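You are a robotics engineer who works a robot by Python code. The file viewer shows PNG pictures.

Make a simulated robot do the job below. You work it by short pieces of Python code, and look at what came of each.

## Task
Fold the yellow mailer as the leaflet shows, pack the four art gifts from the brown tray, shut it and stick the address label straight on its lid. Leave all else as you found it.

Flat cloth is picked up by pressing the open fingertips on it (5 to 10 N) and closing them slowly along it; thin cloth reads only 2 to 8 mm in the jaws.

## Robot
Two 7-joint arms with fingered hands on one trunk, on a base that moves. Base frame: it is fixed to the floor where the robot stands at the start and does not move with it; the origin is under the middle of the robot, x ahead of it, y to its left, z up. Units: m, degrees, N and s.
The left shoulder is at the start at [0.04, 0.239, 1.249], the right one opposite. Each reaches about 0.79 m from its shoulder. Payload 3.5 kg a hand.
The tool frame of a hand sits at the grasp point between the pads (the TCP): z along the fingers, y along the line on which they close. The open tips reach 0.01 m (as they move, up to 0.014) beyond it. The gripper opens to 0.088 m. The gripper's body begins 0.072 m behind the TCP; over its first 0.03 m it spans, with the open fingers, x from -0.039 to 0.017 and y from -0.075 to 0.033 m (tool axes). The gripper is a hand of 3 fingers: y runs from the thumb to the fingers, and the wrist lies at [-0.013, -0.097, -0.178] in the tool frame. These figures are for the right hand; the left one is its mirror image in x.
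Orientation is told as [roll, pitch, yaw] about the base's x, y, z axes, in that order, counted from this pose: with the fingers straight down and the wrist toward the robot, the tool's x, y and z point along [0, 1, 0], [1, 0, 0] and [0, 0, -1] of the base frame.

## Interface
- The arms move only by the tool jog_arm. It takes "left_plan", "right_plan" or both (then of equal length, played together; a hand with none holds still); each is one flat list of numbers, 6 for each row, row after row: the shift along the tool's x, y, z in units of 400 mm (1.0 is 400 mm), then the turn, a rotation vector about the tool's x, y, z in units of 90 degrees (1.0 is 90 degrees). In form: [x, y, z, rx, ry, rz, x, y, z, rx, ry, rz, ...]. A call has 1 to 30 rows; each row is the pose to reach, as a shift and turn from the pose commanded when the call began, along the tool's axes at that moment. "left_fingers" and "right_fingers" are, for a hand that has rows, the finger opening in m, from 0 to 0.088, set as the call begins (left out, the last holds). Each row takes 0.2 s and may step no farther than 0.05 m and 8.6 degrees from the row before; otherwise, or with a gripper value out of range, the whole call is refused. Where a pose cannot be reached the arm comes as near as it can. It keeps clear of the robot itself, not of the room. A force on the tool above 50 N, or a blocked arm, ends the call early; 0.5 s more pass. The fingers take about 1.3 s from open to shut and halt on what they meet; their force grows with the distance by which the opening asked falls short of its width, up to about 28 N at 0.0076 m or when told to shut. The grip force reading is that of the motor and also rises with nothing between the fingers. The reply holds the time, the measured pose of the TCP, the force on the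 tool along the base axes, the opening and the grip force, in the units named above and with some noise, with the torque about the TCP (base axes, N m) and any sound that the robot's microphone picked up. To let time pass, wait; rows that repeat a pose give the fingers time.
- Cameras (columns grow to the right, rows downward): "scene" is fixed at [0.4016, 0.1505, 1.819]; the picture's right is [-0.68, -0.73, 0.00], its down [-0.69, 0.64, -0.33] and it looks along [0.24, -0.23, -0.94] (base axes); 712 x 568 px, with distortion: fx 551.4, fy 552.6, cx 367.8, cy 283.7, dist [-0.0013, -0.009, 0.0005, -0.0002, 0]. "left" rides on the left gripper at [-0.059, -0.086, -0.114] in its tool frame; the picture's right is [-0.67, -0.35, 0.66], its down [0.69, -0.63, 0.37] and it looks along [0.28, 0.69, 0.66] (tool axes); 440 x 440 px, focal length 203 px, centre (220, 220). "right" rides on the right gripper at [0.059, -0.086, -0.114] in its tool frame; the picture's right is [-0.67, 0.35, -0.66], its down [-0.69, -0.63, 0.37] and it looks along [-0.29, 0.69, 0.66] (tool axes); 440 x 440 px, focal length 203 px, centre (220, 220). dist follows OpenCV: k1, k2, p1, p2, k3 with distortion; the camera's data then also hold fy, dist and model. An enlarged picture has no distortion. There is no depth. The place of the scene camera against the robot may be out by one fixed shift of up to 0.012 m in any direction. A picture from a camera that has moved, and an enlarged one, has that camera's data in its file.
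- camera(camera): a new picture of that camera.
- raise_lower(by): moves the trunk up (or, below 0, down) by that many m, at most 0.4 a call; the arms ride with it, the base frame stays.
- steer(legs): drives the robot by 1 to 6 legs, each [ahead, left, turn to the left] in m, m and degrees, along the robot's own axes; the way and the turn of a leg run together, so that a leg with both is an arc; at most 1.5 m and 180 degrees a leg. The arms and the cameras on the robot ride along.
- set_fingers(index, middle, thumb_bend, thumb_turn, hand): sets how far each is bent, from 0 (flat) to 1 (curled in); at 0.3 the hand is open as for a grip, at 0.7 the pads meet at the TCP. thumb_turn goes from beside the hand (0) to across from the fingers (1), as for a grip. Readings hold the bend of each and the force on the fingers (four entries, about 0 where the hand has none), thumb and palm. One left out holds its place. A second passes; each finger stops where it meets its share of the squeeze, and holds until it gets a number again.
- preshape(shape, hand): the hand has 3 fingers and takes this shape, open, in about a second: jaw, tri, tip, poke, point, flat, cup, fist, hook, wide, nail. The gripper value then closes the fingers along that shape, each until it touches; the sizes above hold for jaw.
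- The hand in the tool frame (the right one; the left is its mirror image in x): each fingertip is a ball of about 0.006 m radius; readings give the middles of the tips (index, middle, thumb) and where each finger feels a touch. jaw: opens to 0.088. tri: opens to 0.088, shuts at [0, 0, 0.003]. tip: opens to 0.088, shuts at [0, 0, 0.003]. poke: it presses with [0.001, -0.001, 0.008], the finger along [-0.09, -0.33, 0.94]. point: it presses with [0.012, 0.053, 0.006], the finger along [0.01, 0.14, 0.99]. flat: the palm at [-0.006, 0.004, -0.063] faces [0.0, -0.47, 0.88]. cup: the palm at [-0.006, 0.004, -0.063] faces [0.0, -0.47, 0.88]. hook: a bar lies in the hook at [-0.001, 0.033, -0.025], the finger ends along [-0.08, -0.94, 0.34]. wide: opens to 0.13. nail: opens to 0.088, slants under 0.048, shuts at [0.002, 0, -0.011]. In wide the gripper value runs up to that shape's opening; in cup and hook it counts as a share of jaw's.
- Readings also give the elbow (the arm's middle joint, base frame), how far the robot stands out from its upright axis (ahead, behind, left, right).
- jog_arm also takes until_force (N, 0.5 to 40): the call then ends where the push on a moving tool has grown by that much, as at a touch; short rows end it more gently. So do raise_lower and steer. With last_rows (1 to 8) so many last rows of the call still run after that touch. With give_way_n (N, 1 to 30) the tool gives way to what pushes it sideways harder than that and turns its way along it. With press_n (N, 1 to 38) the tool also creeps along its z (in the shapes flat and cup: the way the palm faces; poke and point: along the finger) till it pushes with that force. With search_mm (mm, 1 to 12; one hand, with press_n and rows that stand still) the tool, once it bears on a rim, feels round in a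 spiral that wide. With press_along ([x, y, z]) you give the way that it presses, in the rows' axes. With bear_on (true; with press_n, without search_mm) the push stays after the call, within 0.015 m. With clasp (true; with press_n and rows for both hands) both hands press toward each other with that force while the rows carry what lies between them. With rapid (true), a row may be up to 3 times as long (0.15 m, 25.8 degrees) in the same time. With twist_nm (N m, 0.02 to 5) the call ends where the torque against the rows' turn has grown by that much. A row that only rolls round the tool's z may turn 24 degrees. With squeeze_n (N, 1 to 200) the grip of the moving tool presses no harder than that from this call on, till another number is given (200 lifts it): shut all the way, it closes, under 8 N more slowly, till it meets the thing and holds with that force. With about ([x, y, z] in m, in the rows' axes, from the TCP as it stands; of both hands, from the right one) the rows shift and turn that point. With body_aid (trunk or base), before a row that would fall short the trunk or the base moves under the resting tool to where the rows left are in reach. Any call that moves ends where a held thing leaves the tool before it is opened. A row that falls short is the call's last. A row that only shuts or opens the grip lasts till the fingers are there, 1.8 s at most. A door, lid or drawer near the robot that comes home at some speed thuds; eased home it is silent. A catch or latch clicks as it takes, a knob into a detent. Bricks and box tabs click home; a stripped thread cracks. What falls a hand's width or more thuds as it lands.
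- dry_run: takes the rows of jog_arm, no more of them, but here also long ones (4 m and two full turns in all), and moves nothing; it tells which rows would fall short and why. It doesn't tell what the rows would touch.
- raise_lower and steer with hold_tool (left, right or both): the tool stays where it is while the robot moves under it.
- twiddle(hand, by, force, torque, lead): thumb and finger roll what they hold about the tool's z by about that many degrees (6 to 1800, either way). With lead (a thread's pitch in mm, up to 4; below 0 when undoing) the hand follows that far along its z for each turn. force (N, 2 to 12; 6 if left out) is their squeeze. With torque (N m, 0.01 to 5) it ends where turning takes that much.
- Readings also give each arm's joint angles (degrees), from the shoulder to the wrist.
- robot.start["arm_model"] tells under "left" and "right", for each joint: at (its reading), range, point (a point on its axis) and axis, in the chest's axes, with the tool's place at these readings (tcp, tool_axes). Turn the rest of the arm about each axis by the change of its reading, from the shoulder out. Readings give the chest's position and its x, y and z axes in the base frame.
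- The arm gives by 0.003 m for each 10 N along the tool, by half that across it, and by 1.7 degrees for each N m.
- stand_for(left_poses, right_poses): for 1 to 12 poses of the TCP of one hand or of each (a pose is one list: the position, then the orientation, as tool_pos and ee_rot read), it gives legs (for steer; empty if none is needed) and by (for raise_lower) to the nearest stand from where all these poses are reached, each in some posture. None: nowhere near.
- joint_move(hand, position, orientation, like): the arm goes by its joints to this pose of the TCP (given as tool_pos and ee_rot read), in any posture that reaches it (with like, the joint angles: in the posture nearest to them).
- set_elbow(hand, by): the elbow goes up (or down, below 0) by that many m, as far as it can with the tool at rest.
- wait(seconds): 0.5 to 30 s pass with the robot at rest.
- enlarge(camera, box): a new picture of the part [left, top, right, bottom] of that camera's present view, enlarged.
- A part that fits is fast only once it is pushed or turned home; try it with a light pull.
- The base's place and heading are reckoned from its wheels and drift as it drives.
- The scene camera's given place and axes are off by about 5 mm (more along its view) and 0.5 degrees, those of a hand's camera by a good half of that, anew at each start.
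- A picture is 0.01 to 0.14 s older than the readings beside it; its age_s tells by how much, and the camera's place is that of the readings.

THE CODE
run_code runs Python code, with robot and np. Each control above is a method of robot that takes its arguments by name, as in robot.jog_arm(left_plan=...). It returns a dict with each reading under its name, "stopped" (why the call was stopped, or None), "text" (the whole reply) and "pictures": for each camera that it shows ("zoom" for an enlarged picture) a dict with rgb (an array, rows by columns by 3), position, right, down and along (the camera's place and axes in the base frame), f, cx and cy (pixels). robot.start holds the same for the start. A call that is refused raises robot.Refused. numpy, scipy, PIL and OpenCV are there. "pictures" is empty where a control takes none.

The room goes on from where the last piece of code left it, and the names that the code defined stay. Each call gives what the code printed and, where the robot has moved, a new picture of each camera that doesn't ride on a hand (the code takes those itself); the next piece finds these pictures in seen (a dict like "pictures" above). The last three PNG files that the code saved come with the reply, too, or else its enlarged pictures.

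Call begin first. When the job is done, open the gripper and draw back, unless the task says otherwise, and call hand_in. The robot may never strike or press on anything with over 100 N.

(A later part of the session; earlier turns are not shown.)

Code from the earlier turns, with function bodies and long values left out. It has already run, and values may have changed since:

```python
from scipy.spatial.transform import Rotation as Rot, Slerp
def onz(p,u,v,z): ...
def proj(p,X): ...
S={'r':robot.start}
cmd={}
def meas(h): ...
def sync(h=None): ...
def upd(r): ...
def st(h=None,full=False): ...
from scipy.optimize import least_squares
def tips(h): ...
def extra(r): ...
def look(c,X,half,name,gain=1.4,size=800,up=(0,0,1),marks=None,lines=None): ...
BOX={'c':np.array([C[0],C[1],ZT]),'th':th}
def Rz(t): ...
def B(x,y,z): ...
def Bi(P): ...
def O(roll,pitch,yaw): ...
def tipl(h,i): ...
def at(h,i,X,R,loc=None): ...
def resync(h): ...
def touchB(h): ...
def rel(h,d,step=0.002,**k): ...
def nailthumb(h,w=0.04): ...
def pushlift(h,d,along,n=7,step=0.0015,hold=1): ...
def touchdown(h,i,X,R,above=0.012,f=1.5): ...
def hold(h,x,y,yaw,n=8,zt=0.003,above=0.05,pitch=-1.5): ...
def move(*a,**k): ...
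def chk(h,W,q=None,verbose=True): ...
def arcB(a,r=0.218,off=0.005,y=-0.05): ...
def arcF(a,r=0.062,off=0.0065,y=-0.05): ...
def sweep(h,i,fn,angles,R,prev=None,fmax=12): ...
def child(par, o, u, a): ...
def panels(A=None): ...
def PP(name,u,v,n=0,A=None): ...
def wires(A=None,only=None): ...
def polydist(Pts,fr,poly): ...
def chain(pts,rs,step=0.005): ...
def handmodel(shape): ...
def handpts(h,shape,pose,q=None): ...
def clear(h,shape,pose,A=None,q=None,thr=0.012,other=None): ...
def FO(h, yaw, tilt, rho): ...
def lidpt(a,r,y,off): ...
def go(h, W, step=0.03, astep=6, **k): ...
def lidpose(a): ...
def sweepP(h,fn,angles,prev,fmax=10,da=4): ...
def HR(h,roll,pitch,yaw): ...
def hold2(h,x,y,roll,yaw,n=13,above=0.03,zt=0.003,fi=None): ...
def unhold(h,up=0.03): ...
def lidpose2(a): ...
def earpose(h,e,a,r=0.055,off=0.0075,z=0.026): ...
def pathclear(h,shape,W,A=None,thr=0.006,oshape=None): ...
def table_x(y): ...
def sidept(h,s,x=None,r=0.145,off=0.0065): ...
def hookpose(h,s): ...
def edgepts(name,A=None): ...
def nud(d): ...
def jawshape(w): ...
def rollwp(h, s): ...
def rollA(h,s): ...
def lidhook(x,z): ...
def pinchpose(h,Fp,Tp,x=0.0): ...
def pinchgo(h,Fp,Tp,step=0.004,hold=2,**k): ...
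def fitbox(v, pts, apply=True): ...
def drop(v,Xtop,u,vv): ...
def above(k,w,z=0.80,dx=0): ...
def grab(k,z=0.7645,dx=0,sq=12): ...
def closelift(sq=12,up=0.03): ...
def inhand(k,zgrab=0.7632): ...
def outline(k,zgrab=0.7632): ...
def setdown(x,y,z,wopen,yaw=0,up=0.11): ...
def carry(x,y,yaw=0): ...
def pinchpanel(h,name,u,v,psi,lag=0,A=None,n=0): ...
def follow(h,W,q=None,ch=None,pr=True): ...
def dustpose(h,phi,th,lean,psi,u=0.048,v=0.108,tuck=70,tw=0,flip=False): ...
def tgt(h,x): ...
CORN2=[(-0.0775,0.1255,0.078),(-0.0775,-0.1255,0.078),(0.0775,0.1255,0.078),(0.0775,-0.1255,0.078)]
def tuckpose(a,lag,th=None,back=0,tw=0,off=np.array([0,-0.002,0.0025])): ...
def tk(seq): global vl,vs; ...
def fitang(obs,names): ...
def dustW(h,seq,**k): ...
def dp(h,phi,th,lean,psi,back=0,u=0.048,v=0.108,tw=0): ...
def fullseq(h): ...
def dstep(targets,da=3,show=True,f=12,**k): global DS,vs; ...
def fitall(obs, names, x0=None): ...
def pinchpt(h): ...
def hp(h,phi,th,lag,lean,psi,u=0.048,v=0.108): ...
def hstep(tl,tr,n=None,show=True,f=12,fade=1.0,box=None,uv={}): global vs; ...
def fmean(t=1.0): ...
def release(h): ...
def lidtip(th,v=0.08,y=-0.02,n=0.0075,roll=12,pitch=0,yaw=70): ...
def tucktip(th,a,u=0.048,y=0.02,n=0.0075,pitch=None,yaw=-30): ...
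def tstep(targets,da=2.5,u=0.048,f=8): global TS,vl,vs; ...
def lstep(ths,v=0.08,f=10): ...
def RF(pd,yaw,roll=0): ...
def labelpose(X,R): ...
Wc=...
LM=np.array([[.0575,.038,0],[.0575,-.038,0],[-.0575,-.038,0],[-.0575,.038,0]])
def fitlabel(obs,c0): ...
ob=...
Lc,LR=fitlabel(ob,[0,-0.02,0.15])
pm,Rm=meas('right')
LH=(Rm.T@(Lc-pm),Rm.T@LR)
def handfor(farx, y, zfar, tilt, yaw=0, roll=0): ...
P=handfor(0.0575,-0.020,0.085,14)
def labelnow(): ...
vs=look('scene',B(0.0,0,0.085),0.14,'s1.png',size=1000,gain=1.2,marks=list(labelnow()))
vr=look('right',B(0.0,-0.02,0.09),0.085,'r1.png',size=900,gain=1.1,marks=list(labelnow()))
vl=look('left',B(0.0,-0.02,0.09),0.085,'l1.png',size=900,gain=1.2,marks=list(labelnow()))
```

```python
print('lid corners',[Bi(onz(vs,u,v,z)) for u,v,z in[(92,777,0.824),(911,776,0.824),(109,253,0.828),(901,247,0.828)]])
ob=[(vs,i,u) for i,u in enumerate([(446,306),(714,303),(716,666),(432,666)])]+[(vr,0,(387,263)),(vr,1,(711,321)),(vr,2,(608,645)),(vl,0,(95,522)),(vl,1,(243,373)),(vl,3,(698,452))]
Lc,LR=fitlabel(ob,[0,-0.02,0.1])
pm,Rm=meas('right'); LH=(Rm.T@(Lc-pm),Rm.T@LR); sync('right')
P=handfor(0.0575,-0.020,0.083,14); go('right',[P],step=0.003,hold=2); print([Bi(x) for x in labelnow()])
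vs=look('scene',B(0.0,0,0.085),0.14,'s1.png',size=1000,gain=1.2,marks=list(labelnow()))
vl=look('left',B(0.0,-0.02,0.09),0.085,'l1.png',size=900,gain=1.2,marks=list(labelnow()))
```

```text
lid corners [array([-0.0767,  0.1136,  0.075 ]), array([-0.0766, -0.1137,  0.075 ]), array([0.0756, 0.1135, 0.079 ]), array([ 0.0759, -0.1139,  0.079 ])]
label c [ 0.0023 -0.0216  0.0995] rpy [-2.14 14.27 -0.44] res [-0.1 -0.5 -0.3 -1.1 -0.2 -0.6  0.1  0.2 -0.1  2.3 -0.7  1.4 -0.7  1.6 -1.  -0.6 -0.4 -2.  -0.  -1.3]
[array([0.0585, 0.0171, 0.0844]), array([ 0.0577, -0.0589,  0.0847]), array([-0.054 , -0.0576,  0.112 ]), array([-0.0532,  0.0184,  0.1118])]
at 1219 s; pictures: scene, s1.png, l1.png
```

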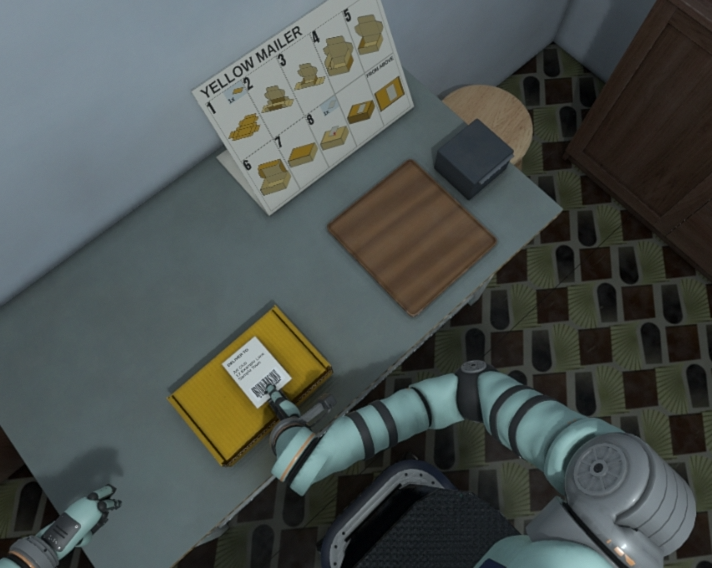

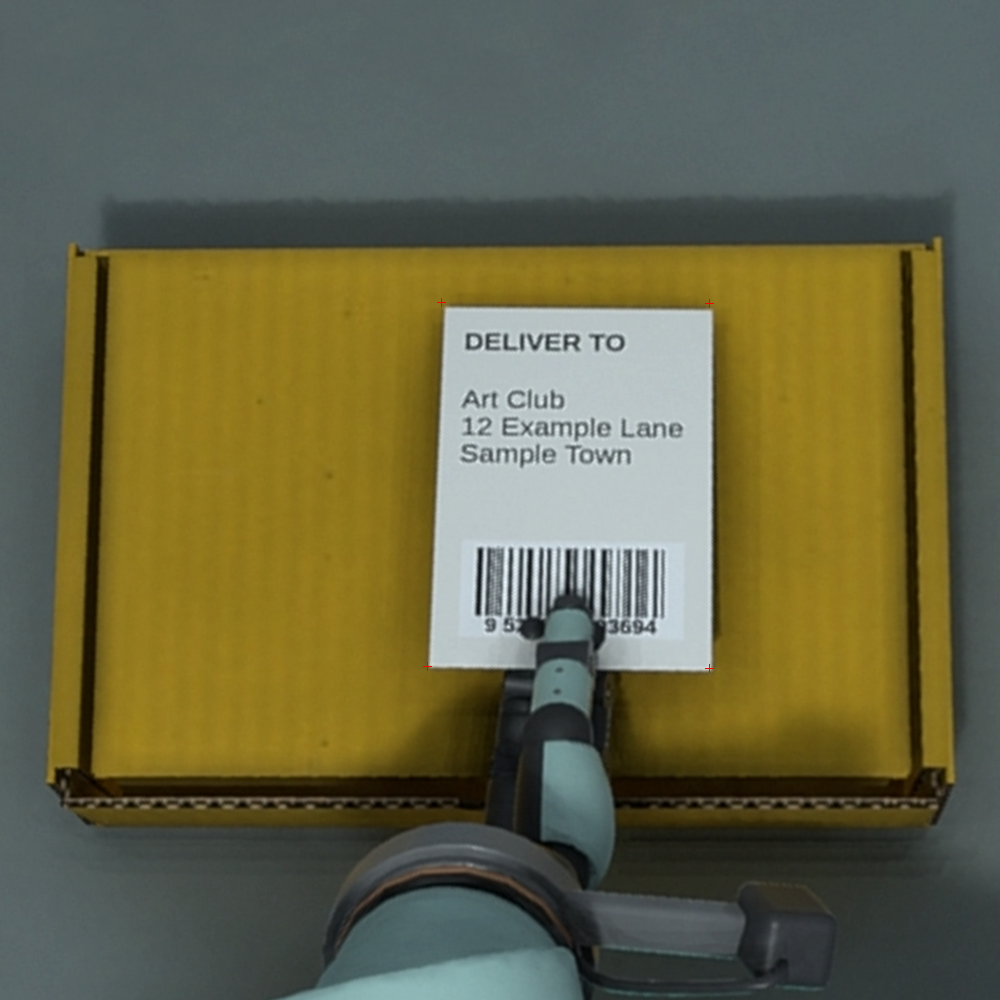

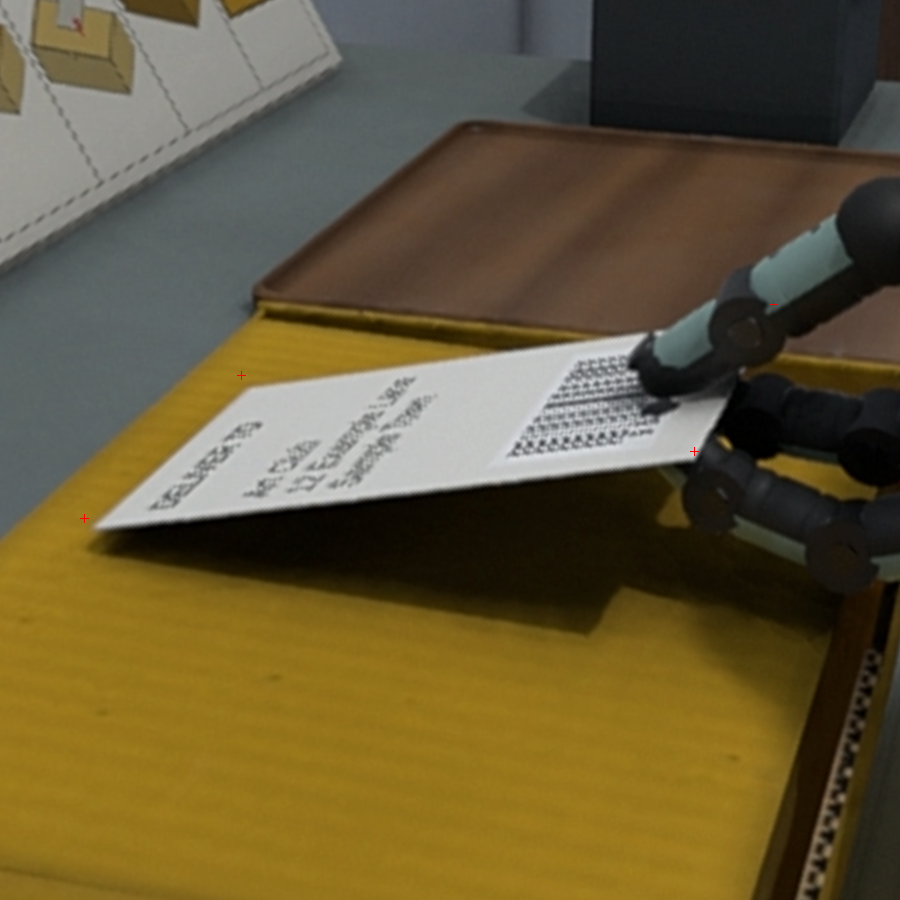

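```python
ob=[(vs,i,u) for i,u in enumerate([(444,308),(712,309),(712,670),(429,668)])]+[(vl,0,(93,530)),(vl,1,(246,388)),(vl,3,(692,463))]
Lc,LR=fitlabel(ob,[0,-0.02,0.1])
pm,Rm=cmd['right']; LH=(Rm.T@(Lc-pm),Rm.T@LR)
P=handfor(0.0575,-0.020,0.0792,14); r=move(right=P,step=0.001,until_force=2.5,hold=2,quiet=True); print(r['stopped'],extra(r),r['right_finger forces'],r.get('right_touch'))
vs=look('scene',B(0.0,0,0.085),0.14,'s1.png',size=1000,gain=1.2)
vl=look('left',B(0.0,-0.02,0.09),0.085,'l1.png',size=900,gain=1.2)
```

```text
label c [ 0.0018 -0.021   0.0956] rpy [-0.22 14.36 -0.81] res [ 0.3 -0.3 -0.  -0.2 -0.2  0.3  0.1  0.1 -0.6  0.5  0.1 -0.1  0.6 -0.3]
None [] [6.5, 3.5, 0.0, 0.1, 10.0, 0.0] [[0.0074, -0.0017, 0.0032], [-0.0087, -0.0022, 0.0039], [0.0004, -0.0015, 0.0034]]
at 1220 s; pictures: scene, s1.png, l1.png
```

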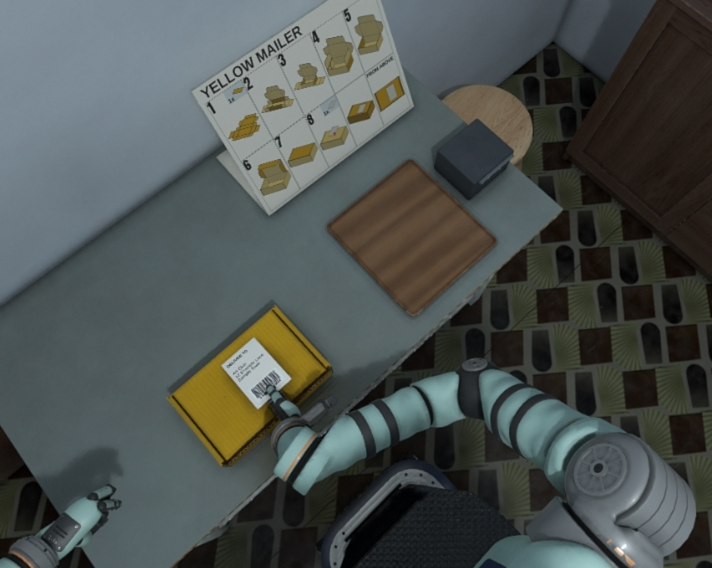

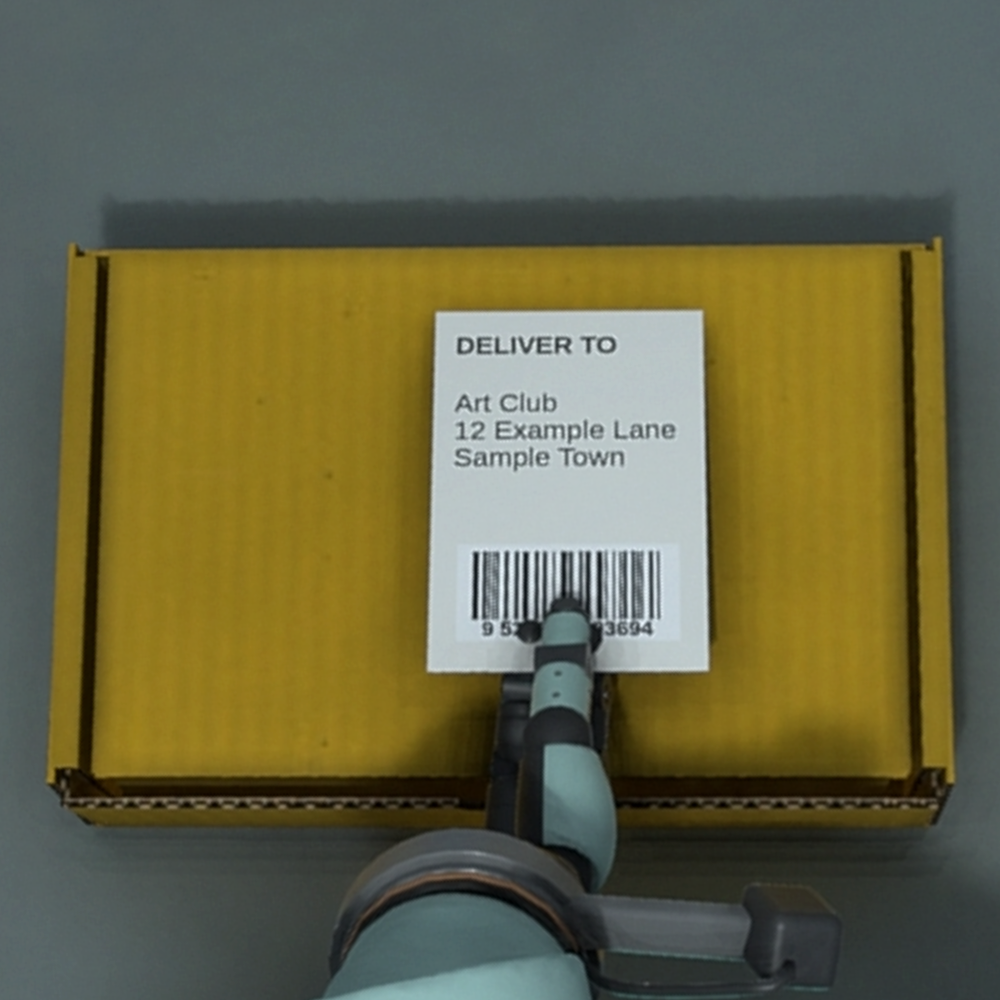

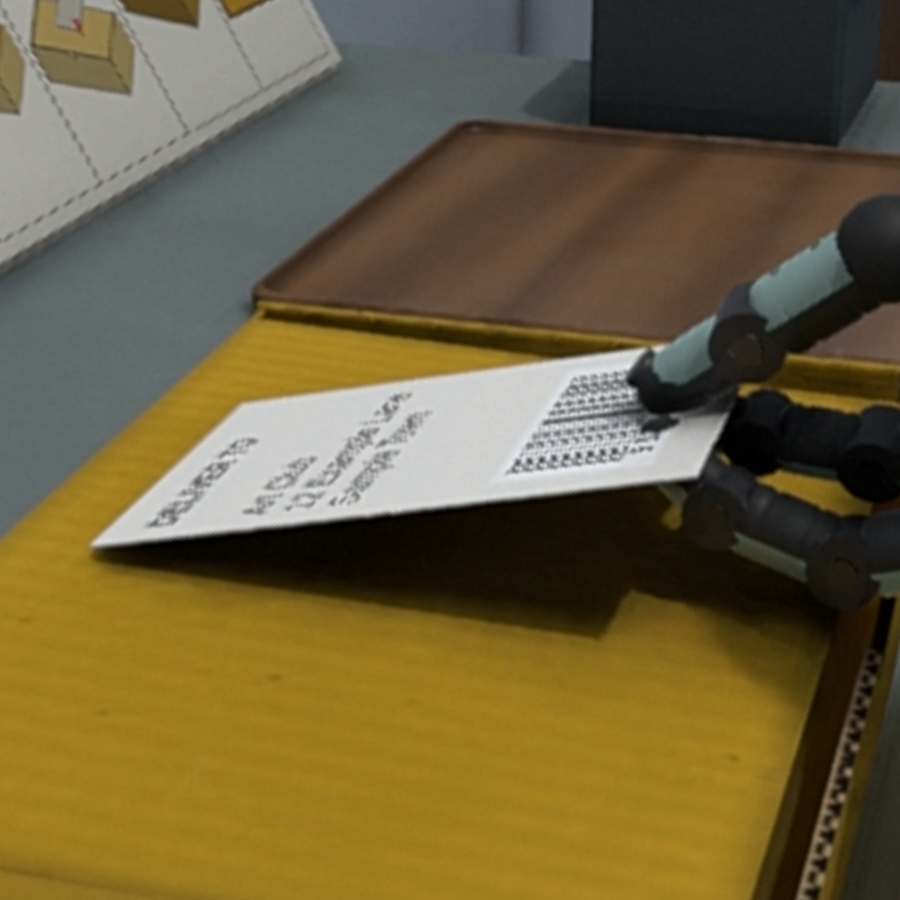

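```python
ob=[(vs,i,u) for i,u in enumerate([(436,311),(703,310),(709,671),(427,671)])]+[(vl,0,(89,548)),(vl,1,(241,404)),(vl,3,(698,478))]
Lc,LR=fitlabel(ob,[0,-0.02,0.1]); print([Bi(Lc+LR@m) for m in LM])
sync('left'); Rl=O(0,0,-80)
def ltip(x,y,z): return at('left',0,B(x,y,z),Rl)
WL=[ltip(0.03,0.10,0.15),ltip(0.048,-0.019,0.12),ltip(0.048,-0.019,0.094)]
follow('left',WL); print(pathclear('left','poke',WL,thr=0.008,oshape='shut'))
go('left',WL[:2]); sync('left'); go('left',[ltip(0.048,-0.019,0.094)],step=0.008,hold=2); print(Bi(tips('left')[0]))
for i in range(10):
    r=rel('left',[0,0,-0.001],hold=1)
    if r['left_finger forces'][0]>=0.9: break
print(r['right_finger forces'])
```

```text
label c [ 0.0018 -0.0194  0.093 ] rpy [ 0.31 14.23  0.11] res [ 0.2 -0.   0.  -0.1 -0.1  0.3  0.   0.4 -0.3  0.2 -0.2 -0.  -0.1 -0.3]
[array([0.0575, 0.0187, 0.0791]), array([ 0.0575, -0.0573,  0.0787]), array([-0.0539, -0.0575,  0.1069]), array([-0.054 ,  0.0185,  0.1073])]
[0.695 0.292 0.902] [ 53.  29. -32.  74. 102. -90. -20.] 0.0 0.0 margin 52
[0.713 0.173 0.872] [ 66.  15. -47.  53.  99. -73. -26.] 0.0 0.0 margin 38
[0.713 0.173 0.846] [ 64.  13. -47.  48.  98. -70. -31.] 0.0 0.0 margin 36
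{}
[ 0.0489 -0.0195  0.0952]
[array([ 0.0492, -0.0183,  0.0939]), array([ 0.0583, -0.0143,  0.1371]), array([ 0.0454, -0.0156,  0.1308])] [-0.7, -0.8, 0.2] [0.0, 0.0, 0.1, 0.1, 0.0, 0.1] None []
[array([ 0.0483, -0.0198,  0.0937]), array([ 0.0573, -0.0158,  0.1369]), array([ 0.0444, -0.0171,  0.1306])] [0.3, 0.8, 0.1] [0.0, 0.1, 0.0, 0.0, 0.0, 0.0] None []
[array([ 0.0469, -0.0193,  0.0922]), array([ 0.056 , -0.0153,  0.1354]), array([ 0.0431, -0.0166,  0.1291])] [-0.5, -0.2, 0.9] [0.0, 0.0, 0.1, 0.0, 0.0, 0.0] None []
[array([ 0.0493, -0.0192,  0.092 ]), array([ 0.0584, -0.0152,  0.1352]), array([ 0.0455, -0.0165,  0.1289])] [-0.1, -0.3, 0.2] [0.0, 0.1, 0.0, 0.1, 0.0, 0.0] None []
[array([ 0.0485, -0.0206,  0.09  ]), array([ 0.0575, -0.0166,  0.1332]), array([ 0.0446, -0.0179,  0.1269])] [-0.1, 0.4, 0.4] [0.0, 0.0, 0.0, 0.0, 0.0, 0.1] None []
[array([ 0.0485, -0.0192,  0.0889]), array([ 0.0576, -0.0152,  0.1321]), array([ 0.0447, -0.0165,  0.1258])] [-0.3, 1.1, 0.5] [0.0, 0.0, 0.1, 0.0, 0.0, 0.0] None []
[array([ 0.0492, -0.0178,  0.089 ]), array([ 0.0583, -0.0138,  0.1322]), array([ 0.0454, -0.0151,  0.1259])] [-0.2, 0.4, -0.3] [0.0, 0.0, 0.0, 0.0, 0.0, 0.1] None []
[array([ 0.0489, -0.0181,  0.0889]), array([ 0.0581, -0.0145,  0.1302]), array([ 0.0452, -0.0158,  0.1239])] [0.6, -0.6, -0.1] [0.3, 0.0, 0.0, 0.1, 0.0, 0.0] [array([ 0.0469, -0.0216,  0.0817]), None, None] []
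[array([ 0.0487, -0.018 ,  0.0886]), array([ 0.0579, -0.0144,  0.1299]), array([ 0.045 , -0.0157,  0.1236])] [-1.0, 0.2, 4.1] [3.3, 0.1, 0.0, 0.0, 0.0, 0.1] [array([ 0.0472, -0.0209,  0.0816]), None, None] []
[6.4, 3.8, 0.1, 0.0, 9.8, 0.0]
at 1229 s; pictures: scene
```

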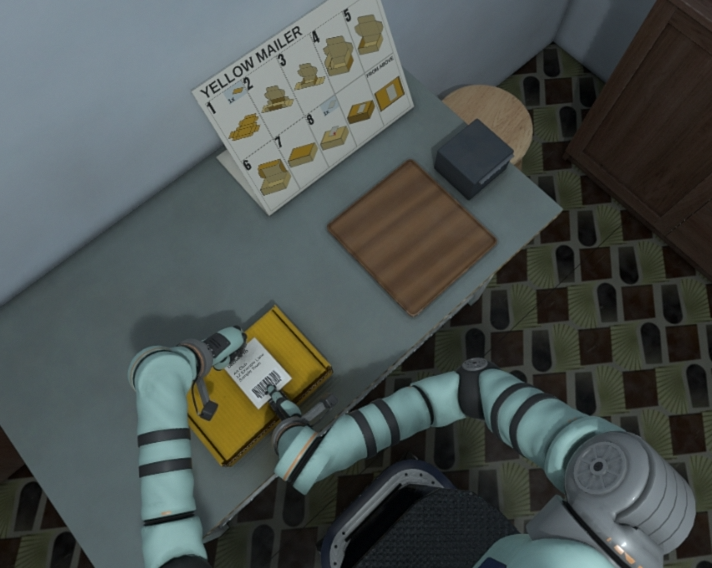

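```python
r=upd(robot.set_fingers(thumb_bend=0.52,hand='right')); print(extra(r),r['left_finger forces'],r['right_finger forces'],r['right_fingertips'],r['right_bend'])
vs=look('scene',B(0.0,0,0.085),0.14,'s1.png',size=1000,gain=1.2)
vl=look('left',B(0.0,-0.02,0.09),0.085,'l1.png',size=900,gain=1.2)
```

```text
[] [2.1, 0.0, 0.0, 0.0, 0.1, 0.1] [0.2, 0.1, 0.0, 0.0, 0.1, 0.0] [[0.0057, -0.0025, 0.002], [-0.0095, 0.0014, 0.0036], [-0.0007, -0.0269, 0.0036]] [0.71, 0.71, 0.55, 1.0]
at 1231 s; pictures: scene, s1.png, l1.png
```

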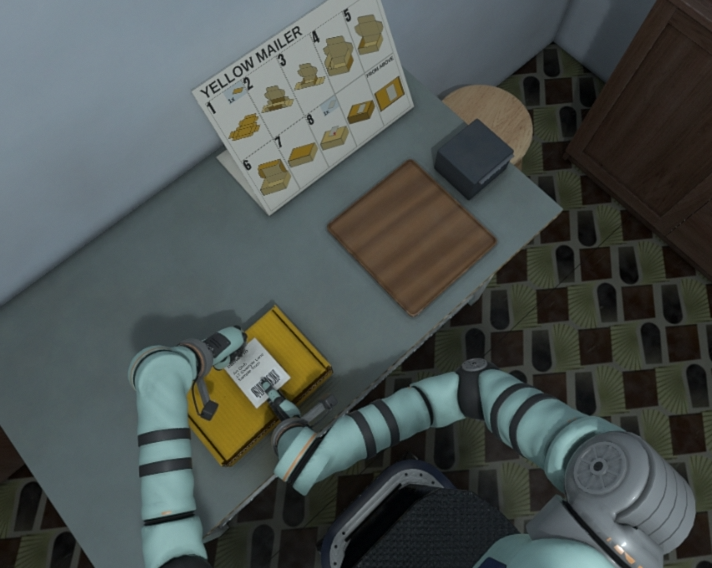

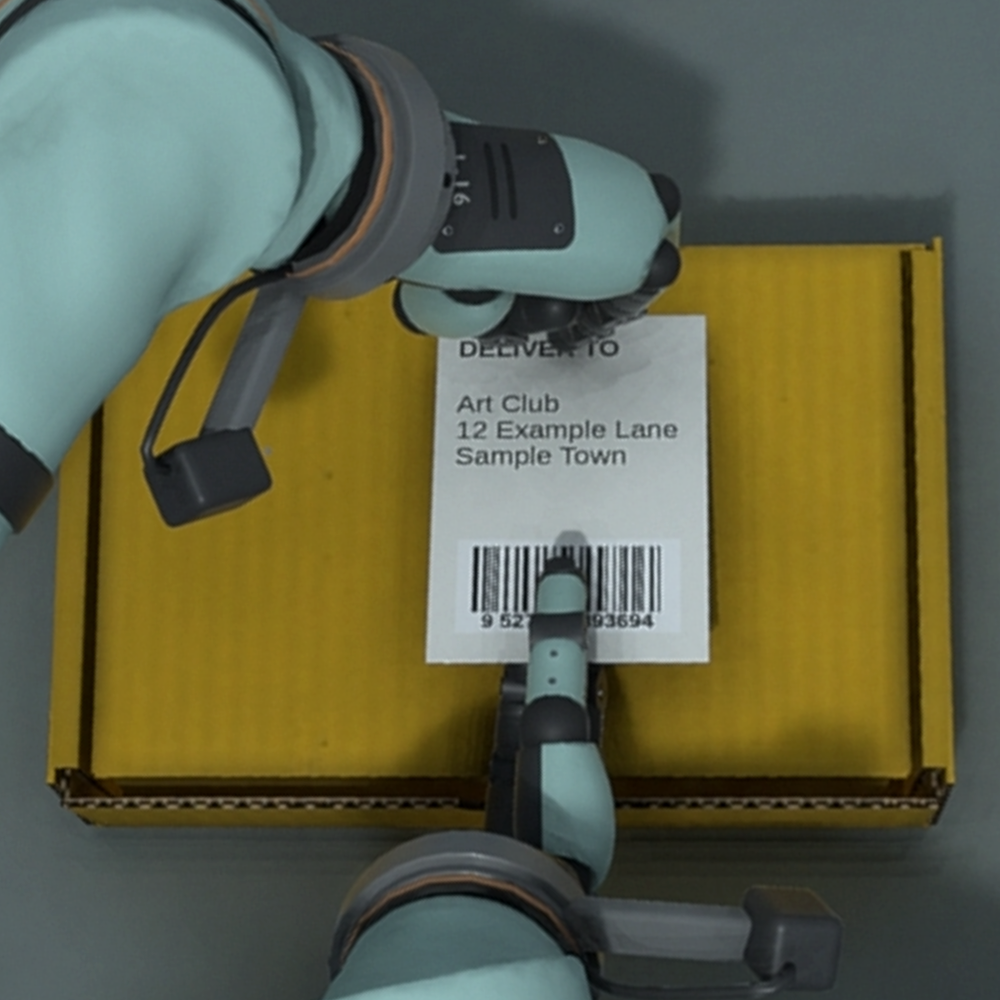

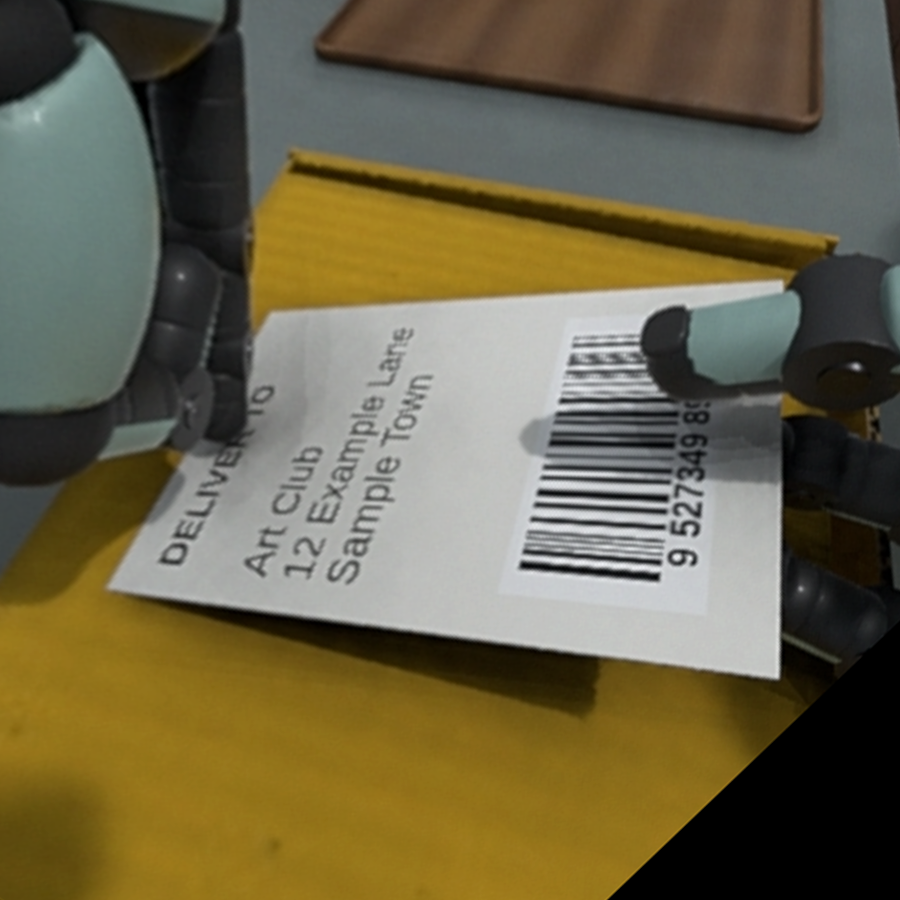

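```python
r=upd(robot.jog_arm(left_plan=[0.]*6*4,press_n=2.5,bear_on=True,press_along=[0,0,1.0])); print(extra(r),r['left_finger forces'],Bi(tips('left')[0])); sync('left')
p,R=cmd['right']
r=move(right=(p+Rz(BOX['th'])@np.array([-0.012,0,0.0]),R),step=0.002,quiet=True); print(extra(r),r['left_finger forces'],r['right_finger forces'])
vs=look('scene',B(0.0,0,0.085),0.14,'s0.png',size=700,gain=1.2)
r=move(right=(p+Rz(BOX['th'])@np.array([-0.032,0,0.001]),R),step=0.002,quiet=True,hold=2); print(extra(r),r['left_finger forces'],r['right_finger forces'],Bi(tips('left')[0]))
vs=look('scene',B(0.0,0,0.085),0.14,'s1.png',size=1000,gain=1.2)
vl=look('left',B(0.0,-0.02,0.08),0.085,'l1.png',size=900,gain=1.2)
```

```text
[] [2.0, 0.0, 0.0, 0.1, 0.1, 0.0] [ 0.0492 -0.0165  0.0873]
[] [3.2, 0.1, 0.0, 0.0, 0.1, 0.1] [0.2, 0.0, 0.0, 0.0, 0.0, 0.0]
[] [2.4, 0.1, 0.0, 0.2, 0.0, 0.1] [0.0, 0.0, 0.0, 0.0, 0.0, 0.1] [ 0.0465 -0.0193  0.0854]
at 1237 s; pictures: scene, s0.png, s1.png, l1.png
```

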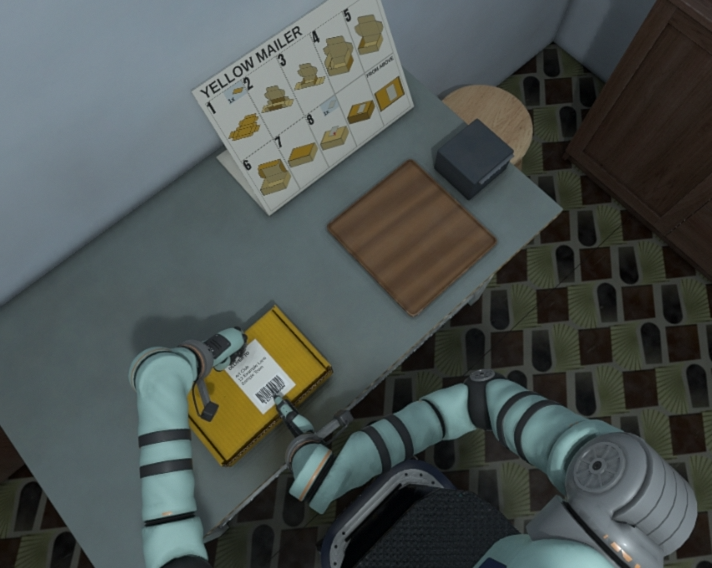

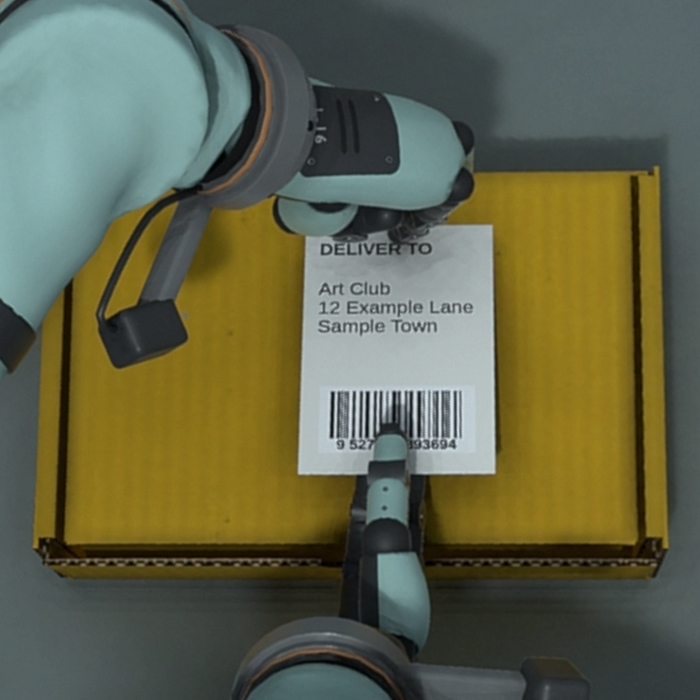

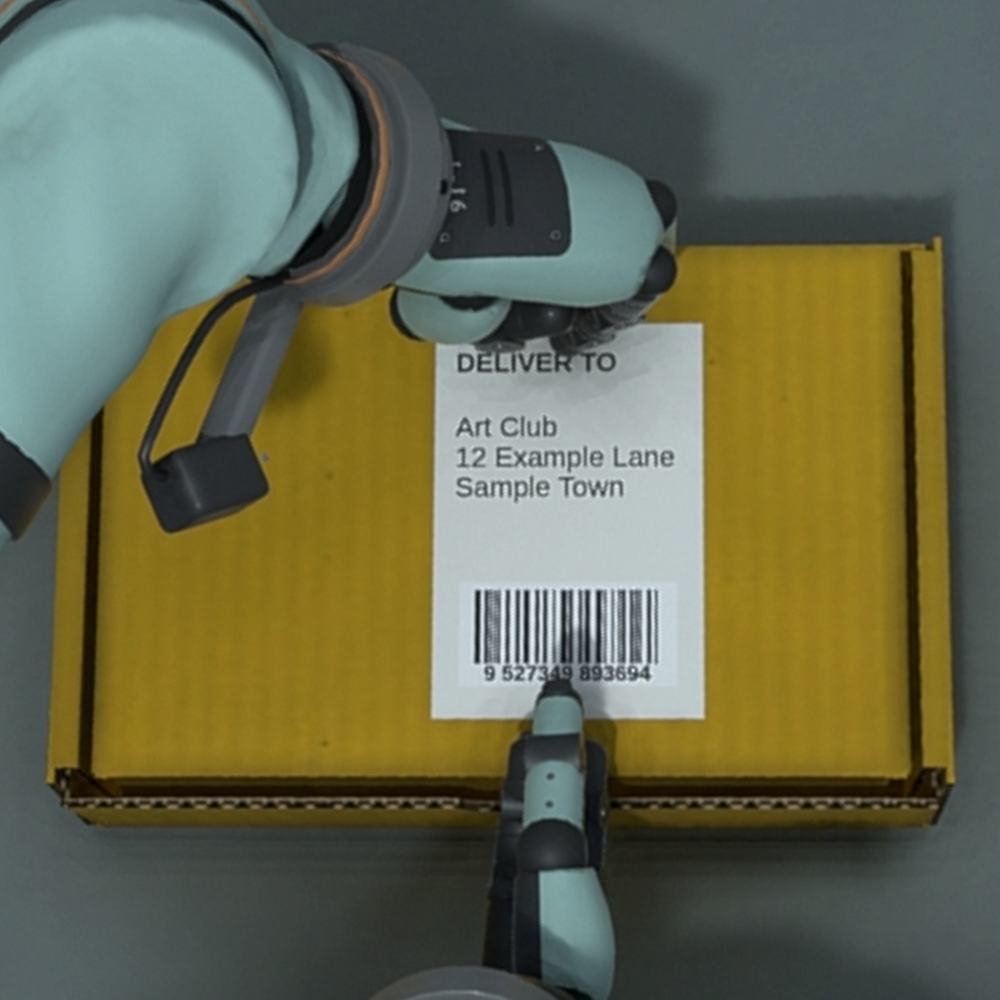

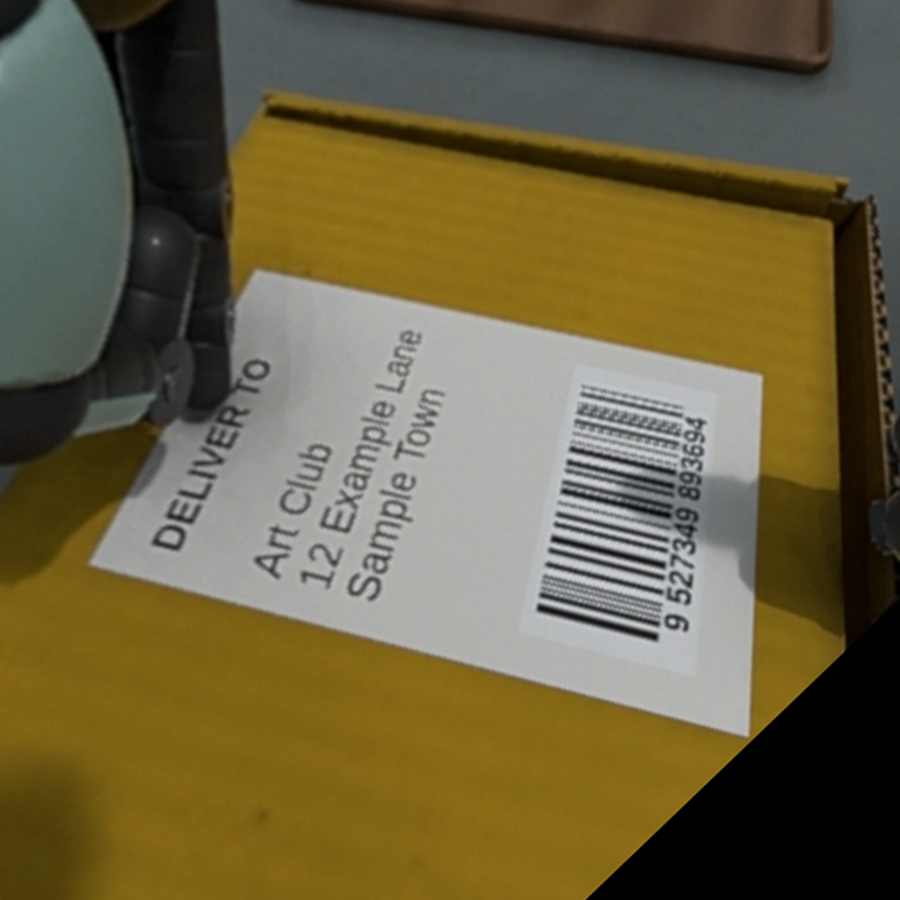

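```python
p,R=cmd['right']; go('right',[(p+np.array([-0.04,0,0.005]),R)],step=0.01); sync('right')
def lidz(x): return 0.0775+0.0235*x
def dab(x,y,n=9,first=False,keep=False):
    if not first:
        go('left',[ltip(x,y,lidz(x)+0.018)],step=0.015); sync('left')
        r=move(left=ltip(x,y,lidz(x)+0.003),step=0.003,until_force=2.5,quiet=True)
    kw=dict(bear_on=True) if keep else {}
    r=upd(robot.jog_arm(left_plan=[0.]*6*8,press_n=n,press_along=[0,0,1.0],**kw)); sync('left')
    print((x,y),r['left_force'],r['left_finger forces'][:2],touchB('left')[0] if touchB('left') else None,extra(r))
    if not keep:
        p,R=cmd['left']; go('left',[(p+[0,0,0.014],R)],step=0.007)
dab(0.047,-0.019,first=True)
dab(0.0,-0.02)
vs=look('scene',B(0.0,0,0.085),0.14,'s1.png',size=1000,gain=1.2)
```

```text
(0.047, -0.019) [1.9, -2.6, 9.3] [9.6, 0.1] [ 0.0441 -0.0151  0.0784] []
!! off left 0.0055 0.1
(0.0, -0.02) [-0.1, 0.2, 8.5] [8.3, 0.0] [ 0.0004 -0.0245  0.0768] []
!! off left 0.0043 0.2
at 1247 s; pictures: scene, s1.png
```

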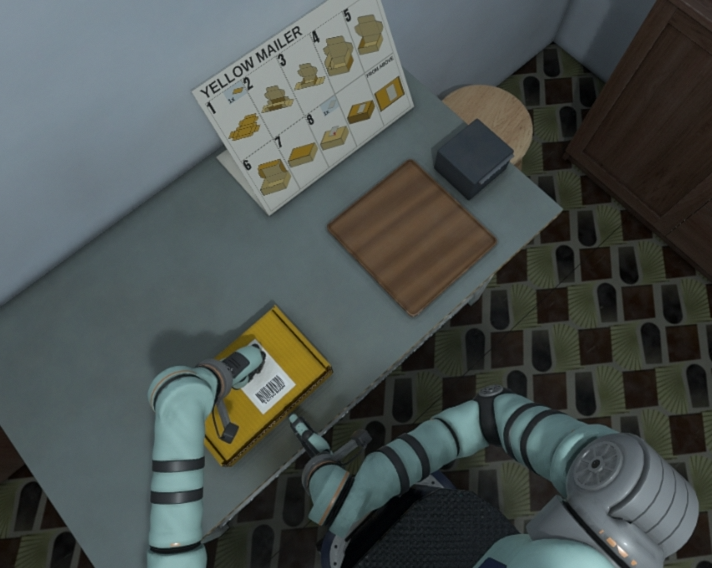

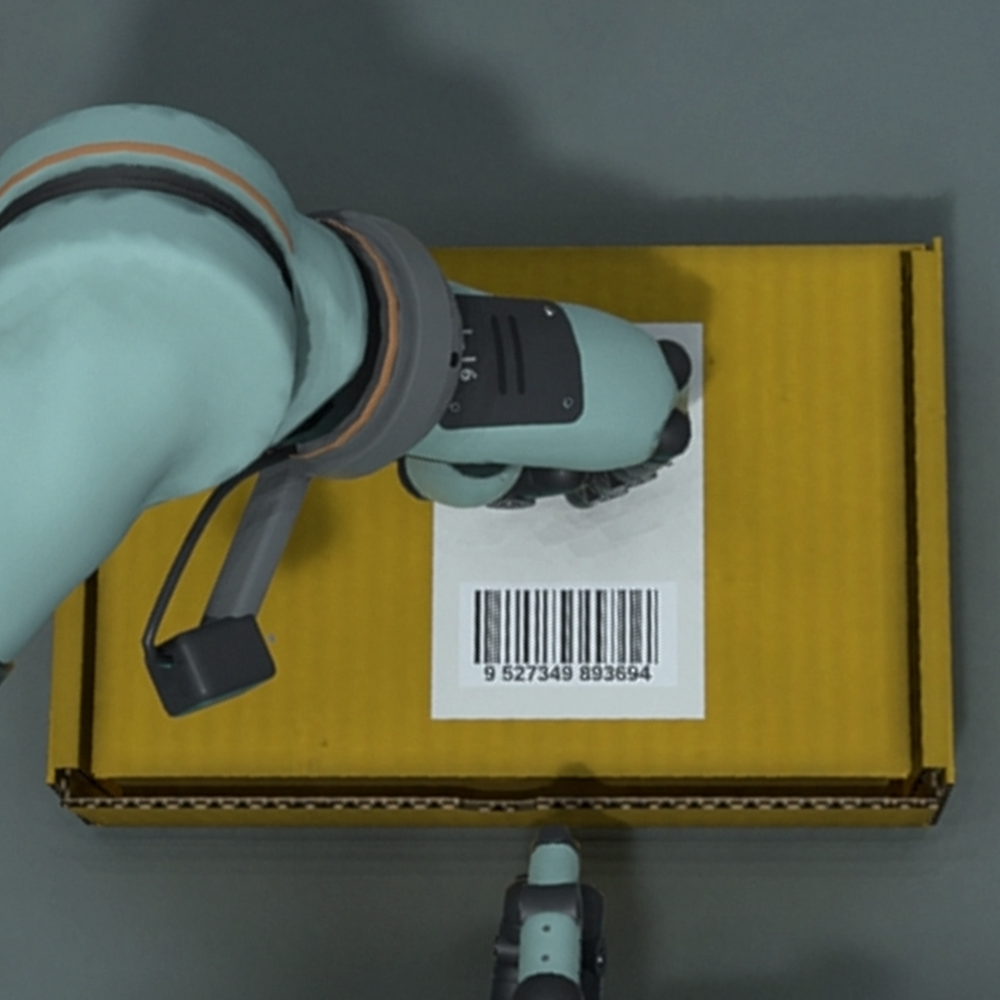

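```python
for x,y in[(0.042,0.007),(0.042,-0.046),(-0.003,-0.046),(-0.048,-0.046),(-0.048,-0.02),(-0.048,0.007),(-0.003,0.007)]:
    sync('left'); dab(x,y,n=8)
sync('left')
vs=look('scene',B(0.0,0,0.085),0.14,'s1.png',size=1000,gain=1.2)
```

```text
(0.042, 0.007) [1.0, -1.9, 9.4] [8.2, 0.0] [0.0405 0.0046 0.0778] []
!! off left 0.0048 0.4
(0.042, -0.046) [0.7, -0.4, 9.0] [8.5, 0.0] [ 0.0405 -0.0469  0.0774] []
(-0.003, -0.046) [-0.2, 0.6, 9.4] [9.4, 0.1] [-0.005  -0.0464  0.0759] []
(-0.048, -0.046) [-1.0, 1.4, 9.0] [8.7, 0.1] [-0.0506 -0.0507  0.0752] []
!! off left 0.0048 0.1
(-0.048, -0.02) [-0.9, 0.9, 9.2] [9.3, 0.0] [-0.0498 -0.0229  0.0754] []
!! off left 0.0047 0.2
(-0.048, 0.007) [1.3, 0.6, 9.6] [8.9, 0.1] [-0.0492  0.0053  0.0747] []
(-0.003, 0.007) [-0.8, 1.4, 4.7] [4.8, 0.0] [-0.0059  0.0165  0.0767] []
at 1287 s; pictures: scene, s1.png
```

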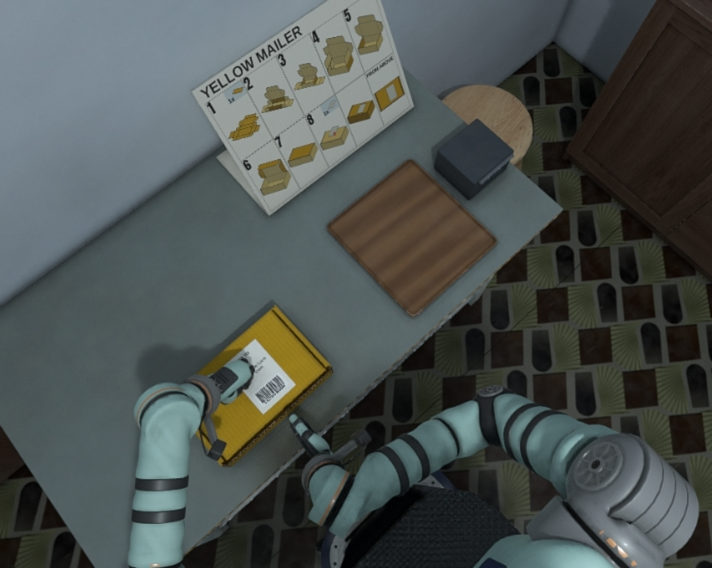

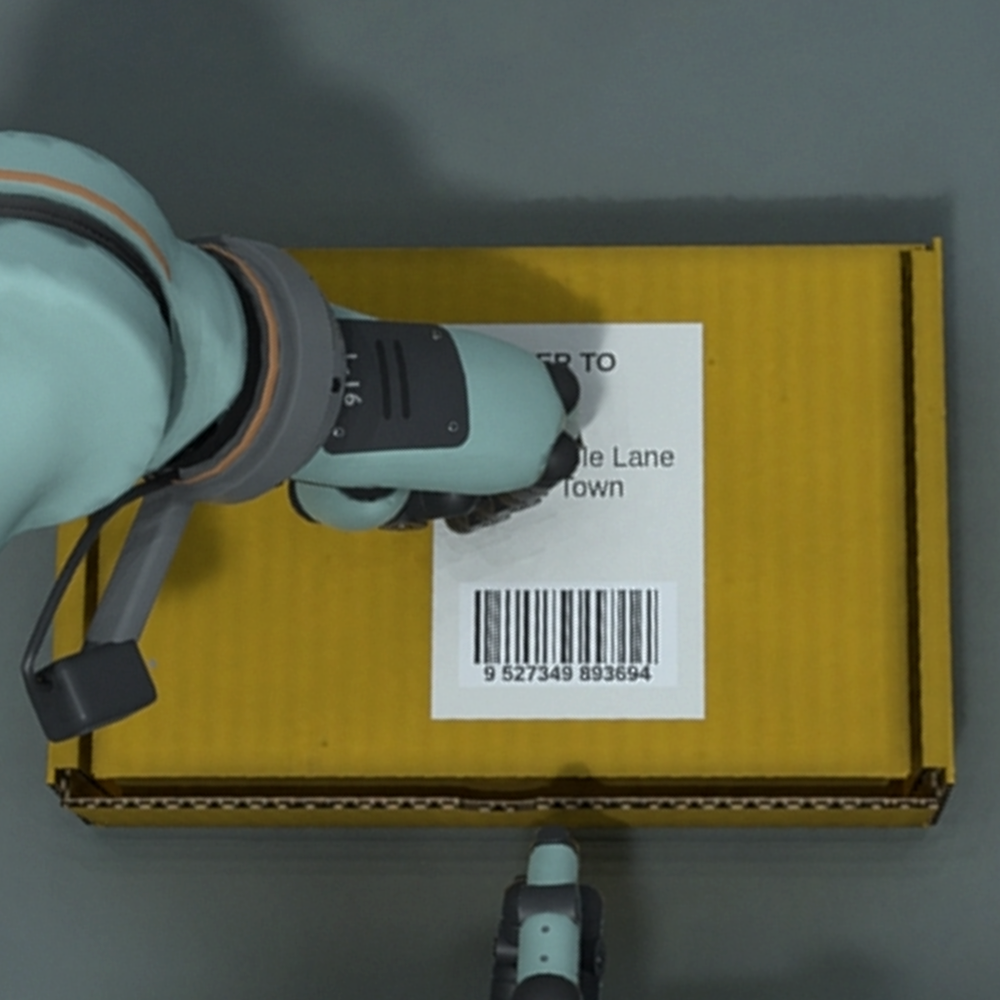

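```python
dab(0.0,-0.02,n=10,keep=True)
sync('right'); Rr=cmd['right'][1]; T=tips('right'); print([Bi(t) for t in T]); mid=(T[0]+T[1])/2; off=cmd['right'][0]-mid
def rtip(x,y,z): return (B(x,y,z)+off,Rr)
WR=[rtip(-0.112,-0.03,0.066),rtip(-0.096,-0.03,0.066)]
follow('right',WR); print(pathclear('right','j10',WR,A={'front':85},thr=0.008))
go('right',WR,step=0.01); 
for i in range(7):
    r=move(right=rtip(-0.096+0.002*(i+1),-0.03,0.066),step=0.002,hold=1,quiet=True,until_force=7)
    print([Bi(t) for t in tips('right')[:2]],r['right_force'],r['right_finger forces'],touchB('right'),r['left_force'],extra(r))
    if r['stopped'] or sum(r['right_finger forces'][:2])>5: break
vl=look('left',B(-0.078,-0.03,0.07),0.06,'l1.png',size=800,gain=1.4)
vs=look('scene',B(0.0,0,0.085),0.14,'s1.png',size=1000,gain=1.2)
```

```text
(0.0, -0.02) [-1.5, 0.4, 11.1] [11.3, 0.0] [-0.0017 -0.0218  0.0771] []
[array([-0.1173, -0.0236,  0.1096]), array([-0.1161, -0.0087,  0.1083]), array([-0.1083, -0.018 ,  0.135 ])]
[0.547 0.16  0.817] [  29.   17.  -64.  109.   33. -115.  -63.] 0.0 0.0 margin 35
[0.563 0.16  0.817] [  31.   17.  -63.  107.   34. -113.  -65.] 0.0 0.0 margin 37
{(1, 'thumb', 'front'): 1}
[array([-0.091 , -0.0384,  0.0662]), array([-0.0899, -0.0235,  0.0649])] [-0.4, 0.0, 0.5] [0.0, 0.0, 0.0, 0.0, 0.1, 0.0] None [-1.7, 2.8, 10.9] []
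[array([-0.0919, -0.0385,  0.0664]), array([-0.0907, -0.0236,  0.0651])] [-1.3, -0.8, 0.0] [0.0, 0.6, 0.0, 0.1, 0.0, 0.0] [None, array([-0.084 , -0.0213,  0.0654]), None] [-1.4, 2.4, 11.5] []
[array([-0.0892, -0.038 ,  0.0671]), array([-0.088 , -0.0231,  0.0658])] [-1.2, 0.5, -0.5] [0.1, 1.4, 0.0, 0.0, 0.0, 0.0] [None, array([-0.0813, -0.021 ,  0.0646]), None] [-1.4, 3.8, 11.1] []
[array([-0.0888, -0.0374,  0.065 ]), array([-0.0876, -0.0225,  0.0637])] [-0.9, 0.3, -0.8] [0.0, 1.5, 0.0, 0.0, 0.0, 0.0] [None, array([-0.0802, -0.0195,  0.0635]), None] [-2.1, 1.7, 11.1] []
[array([-0.0865, -0.038 ,  0.066 ]), array([-0.0853, -0.0231,  0.0647])] [-3.3, 0.3, -0.4] [0.0, 3.3, 0.0, 0.1, 0.1, 0.0] [None, array([-0.0783, -0.021 ,  0.0639]), None] [-0.6, 2.1, 11.6] []
[array([-0.0844, -0.0381,  0.066 ]), array([-0.0834, -0.0232,  0.0647])] [-6.7, 0.6, -1.2] [0.0, 6.6, 0.0, 0.1, 0.1, 0.0] [None, array([-0.0778, -0.0203,  0.0651]), None] [3.2, 0.1, 9.4] []
at 1299 s; pictures: scene, l1.png, s1.png
```

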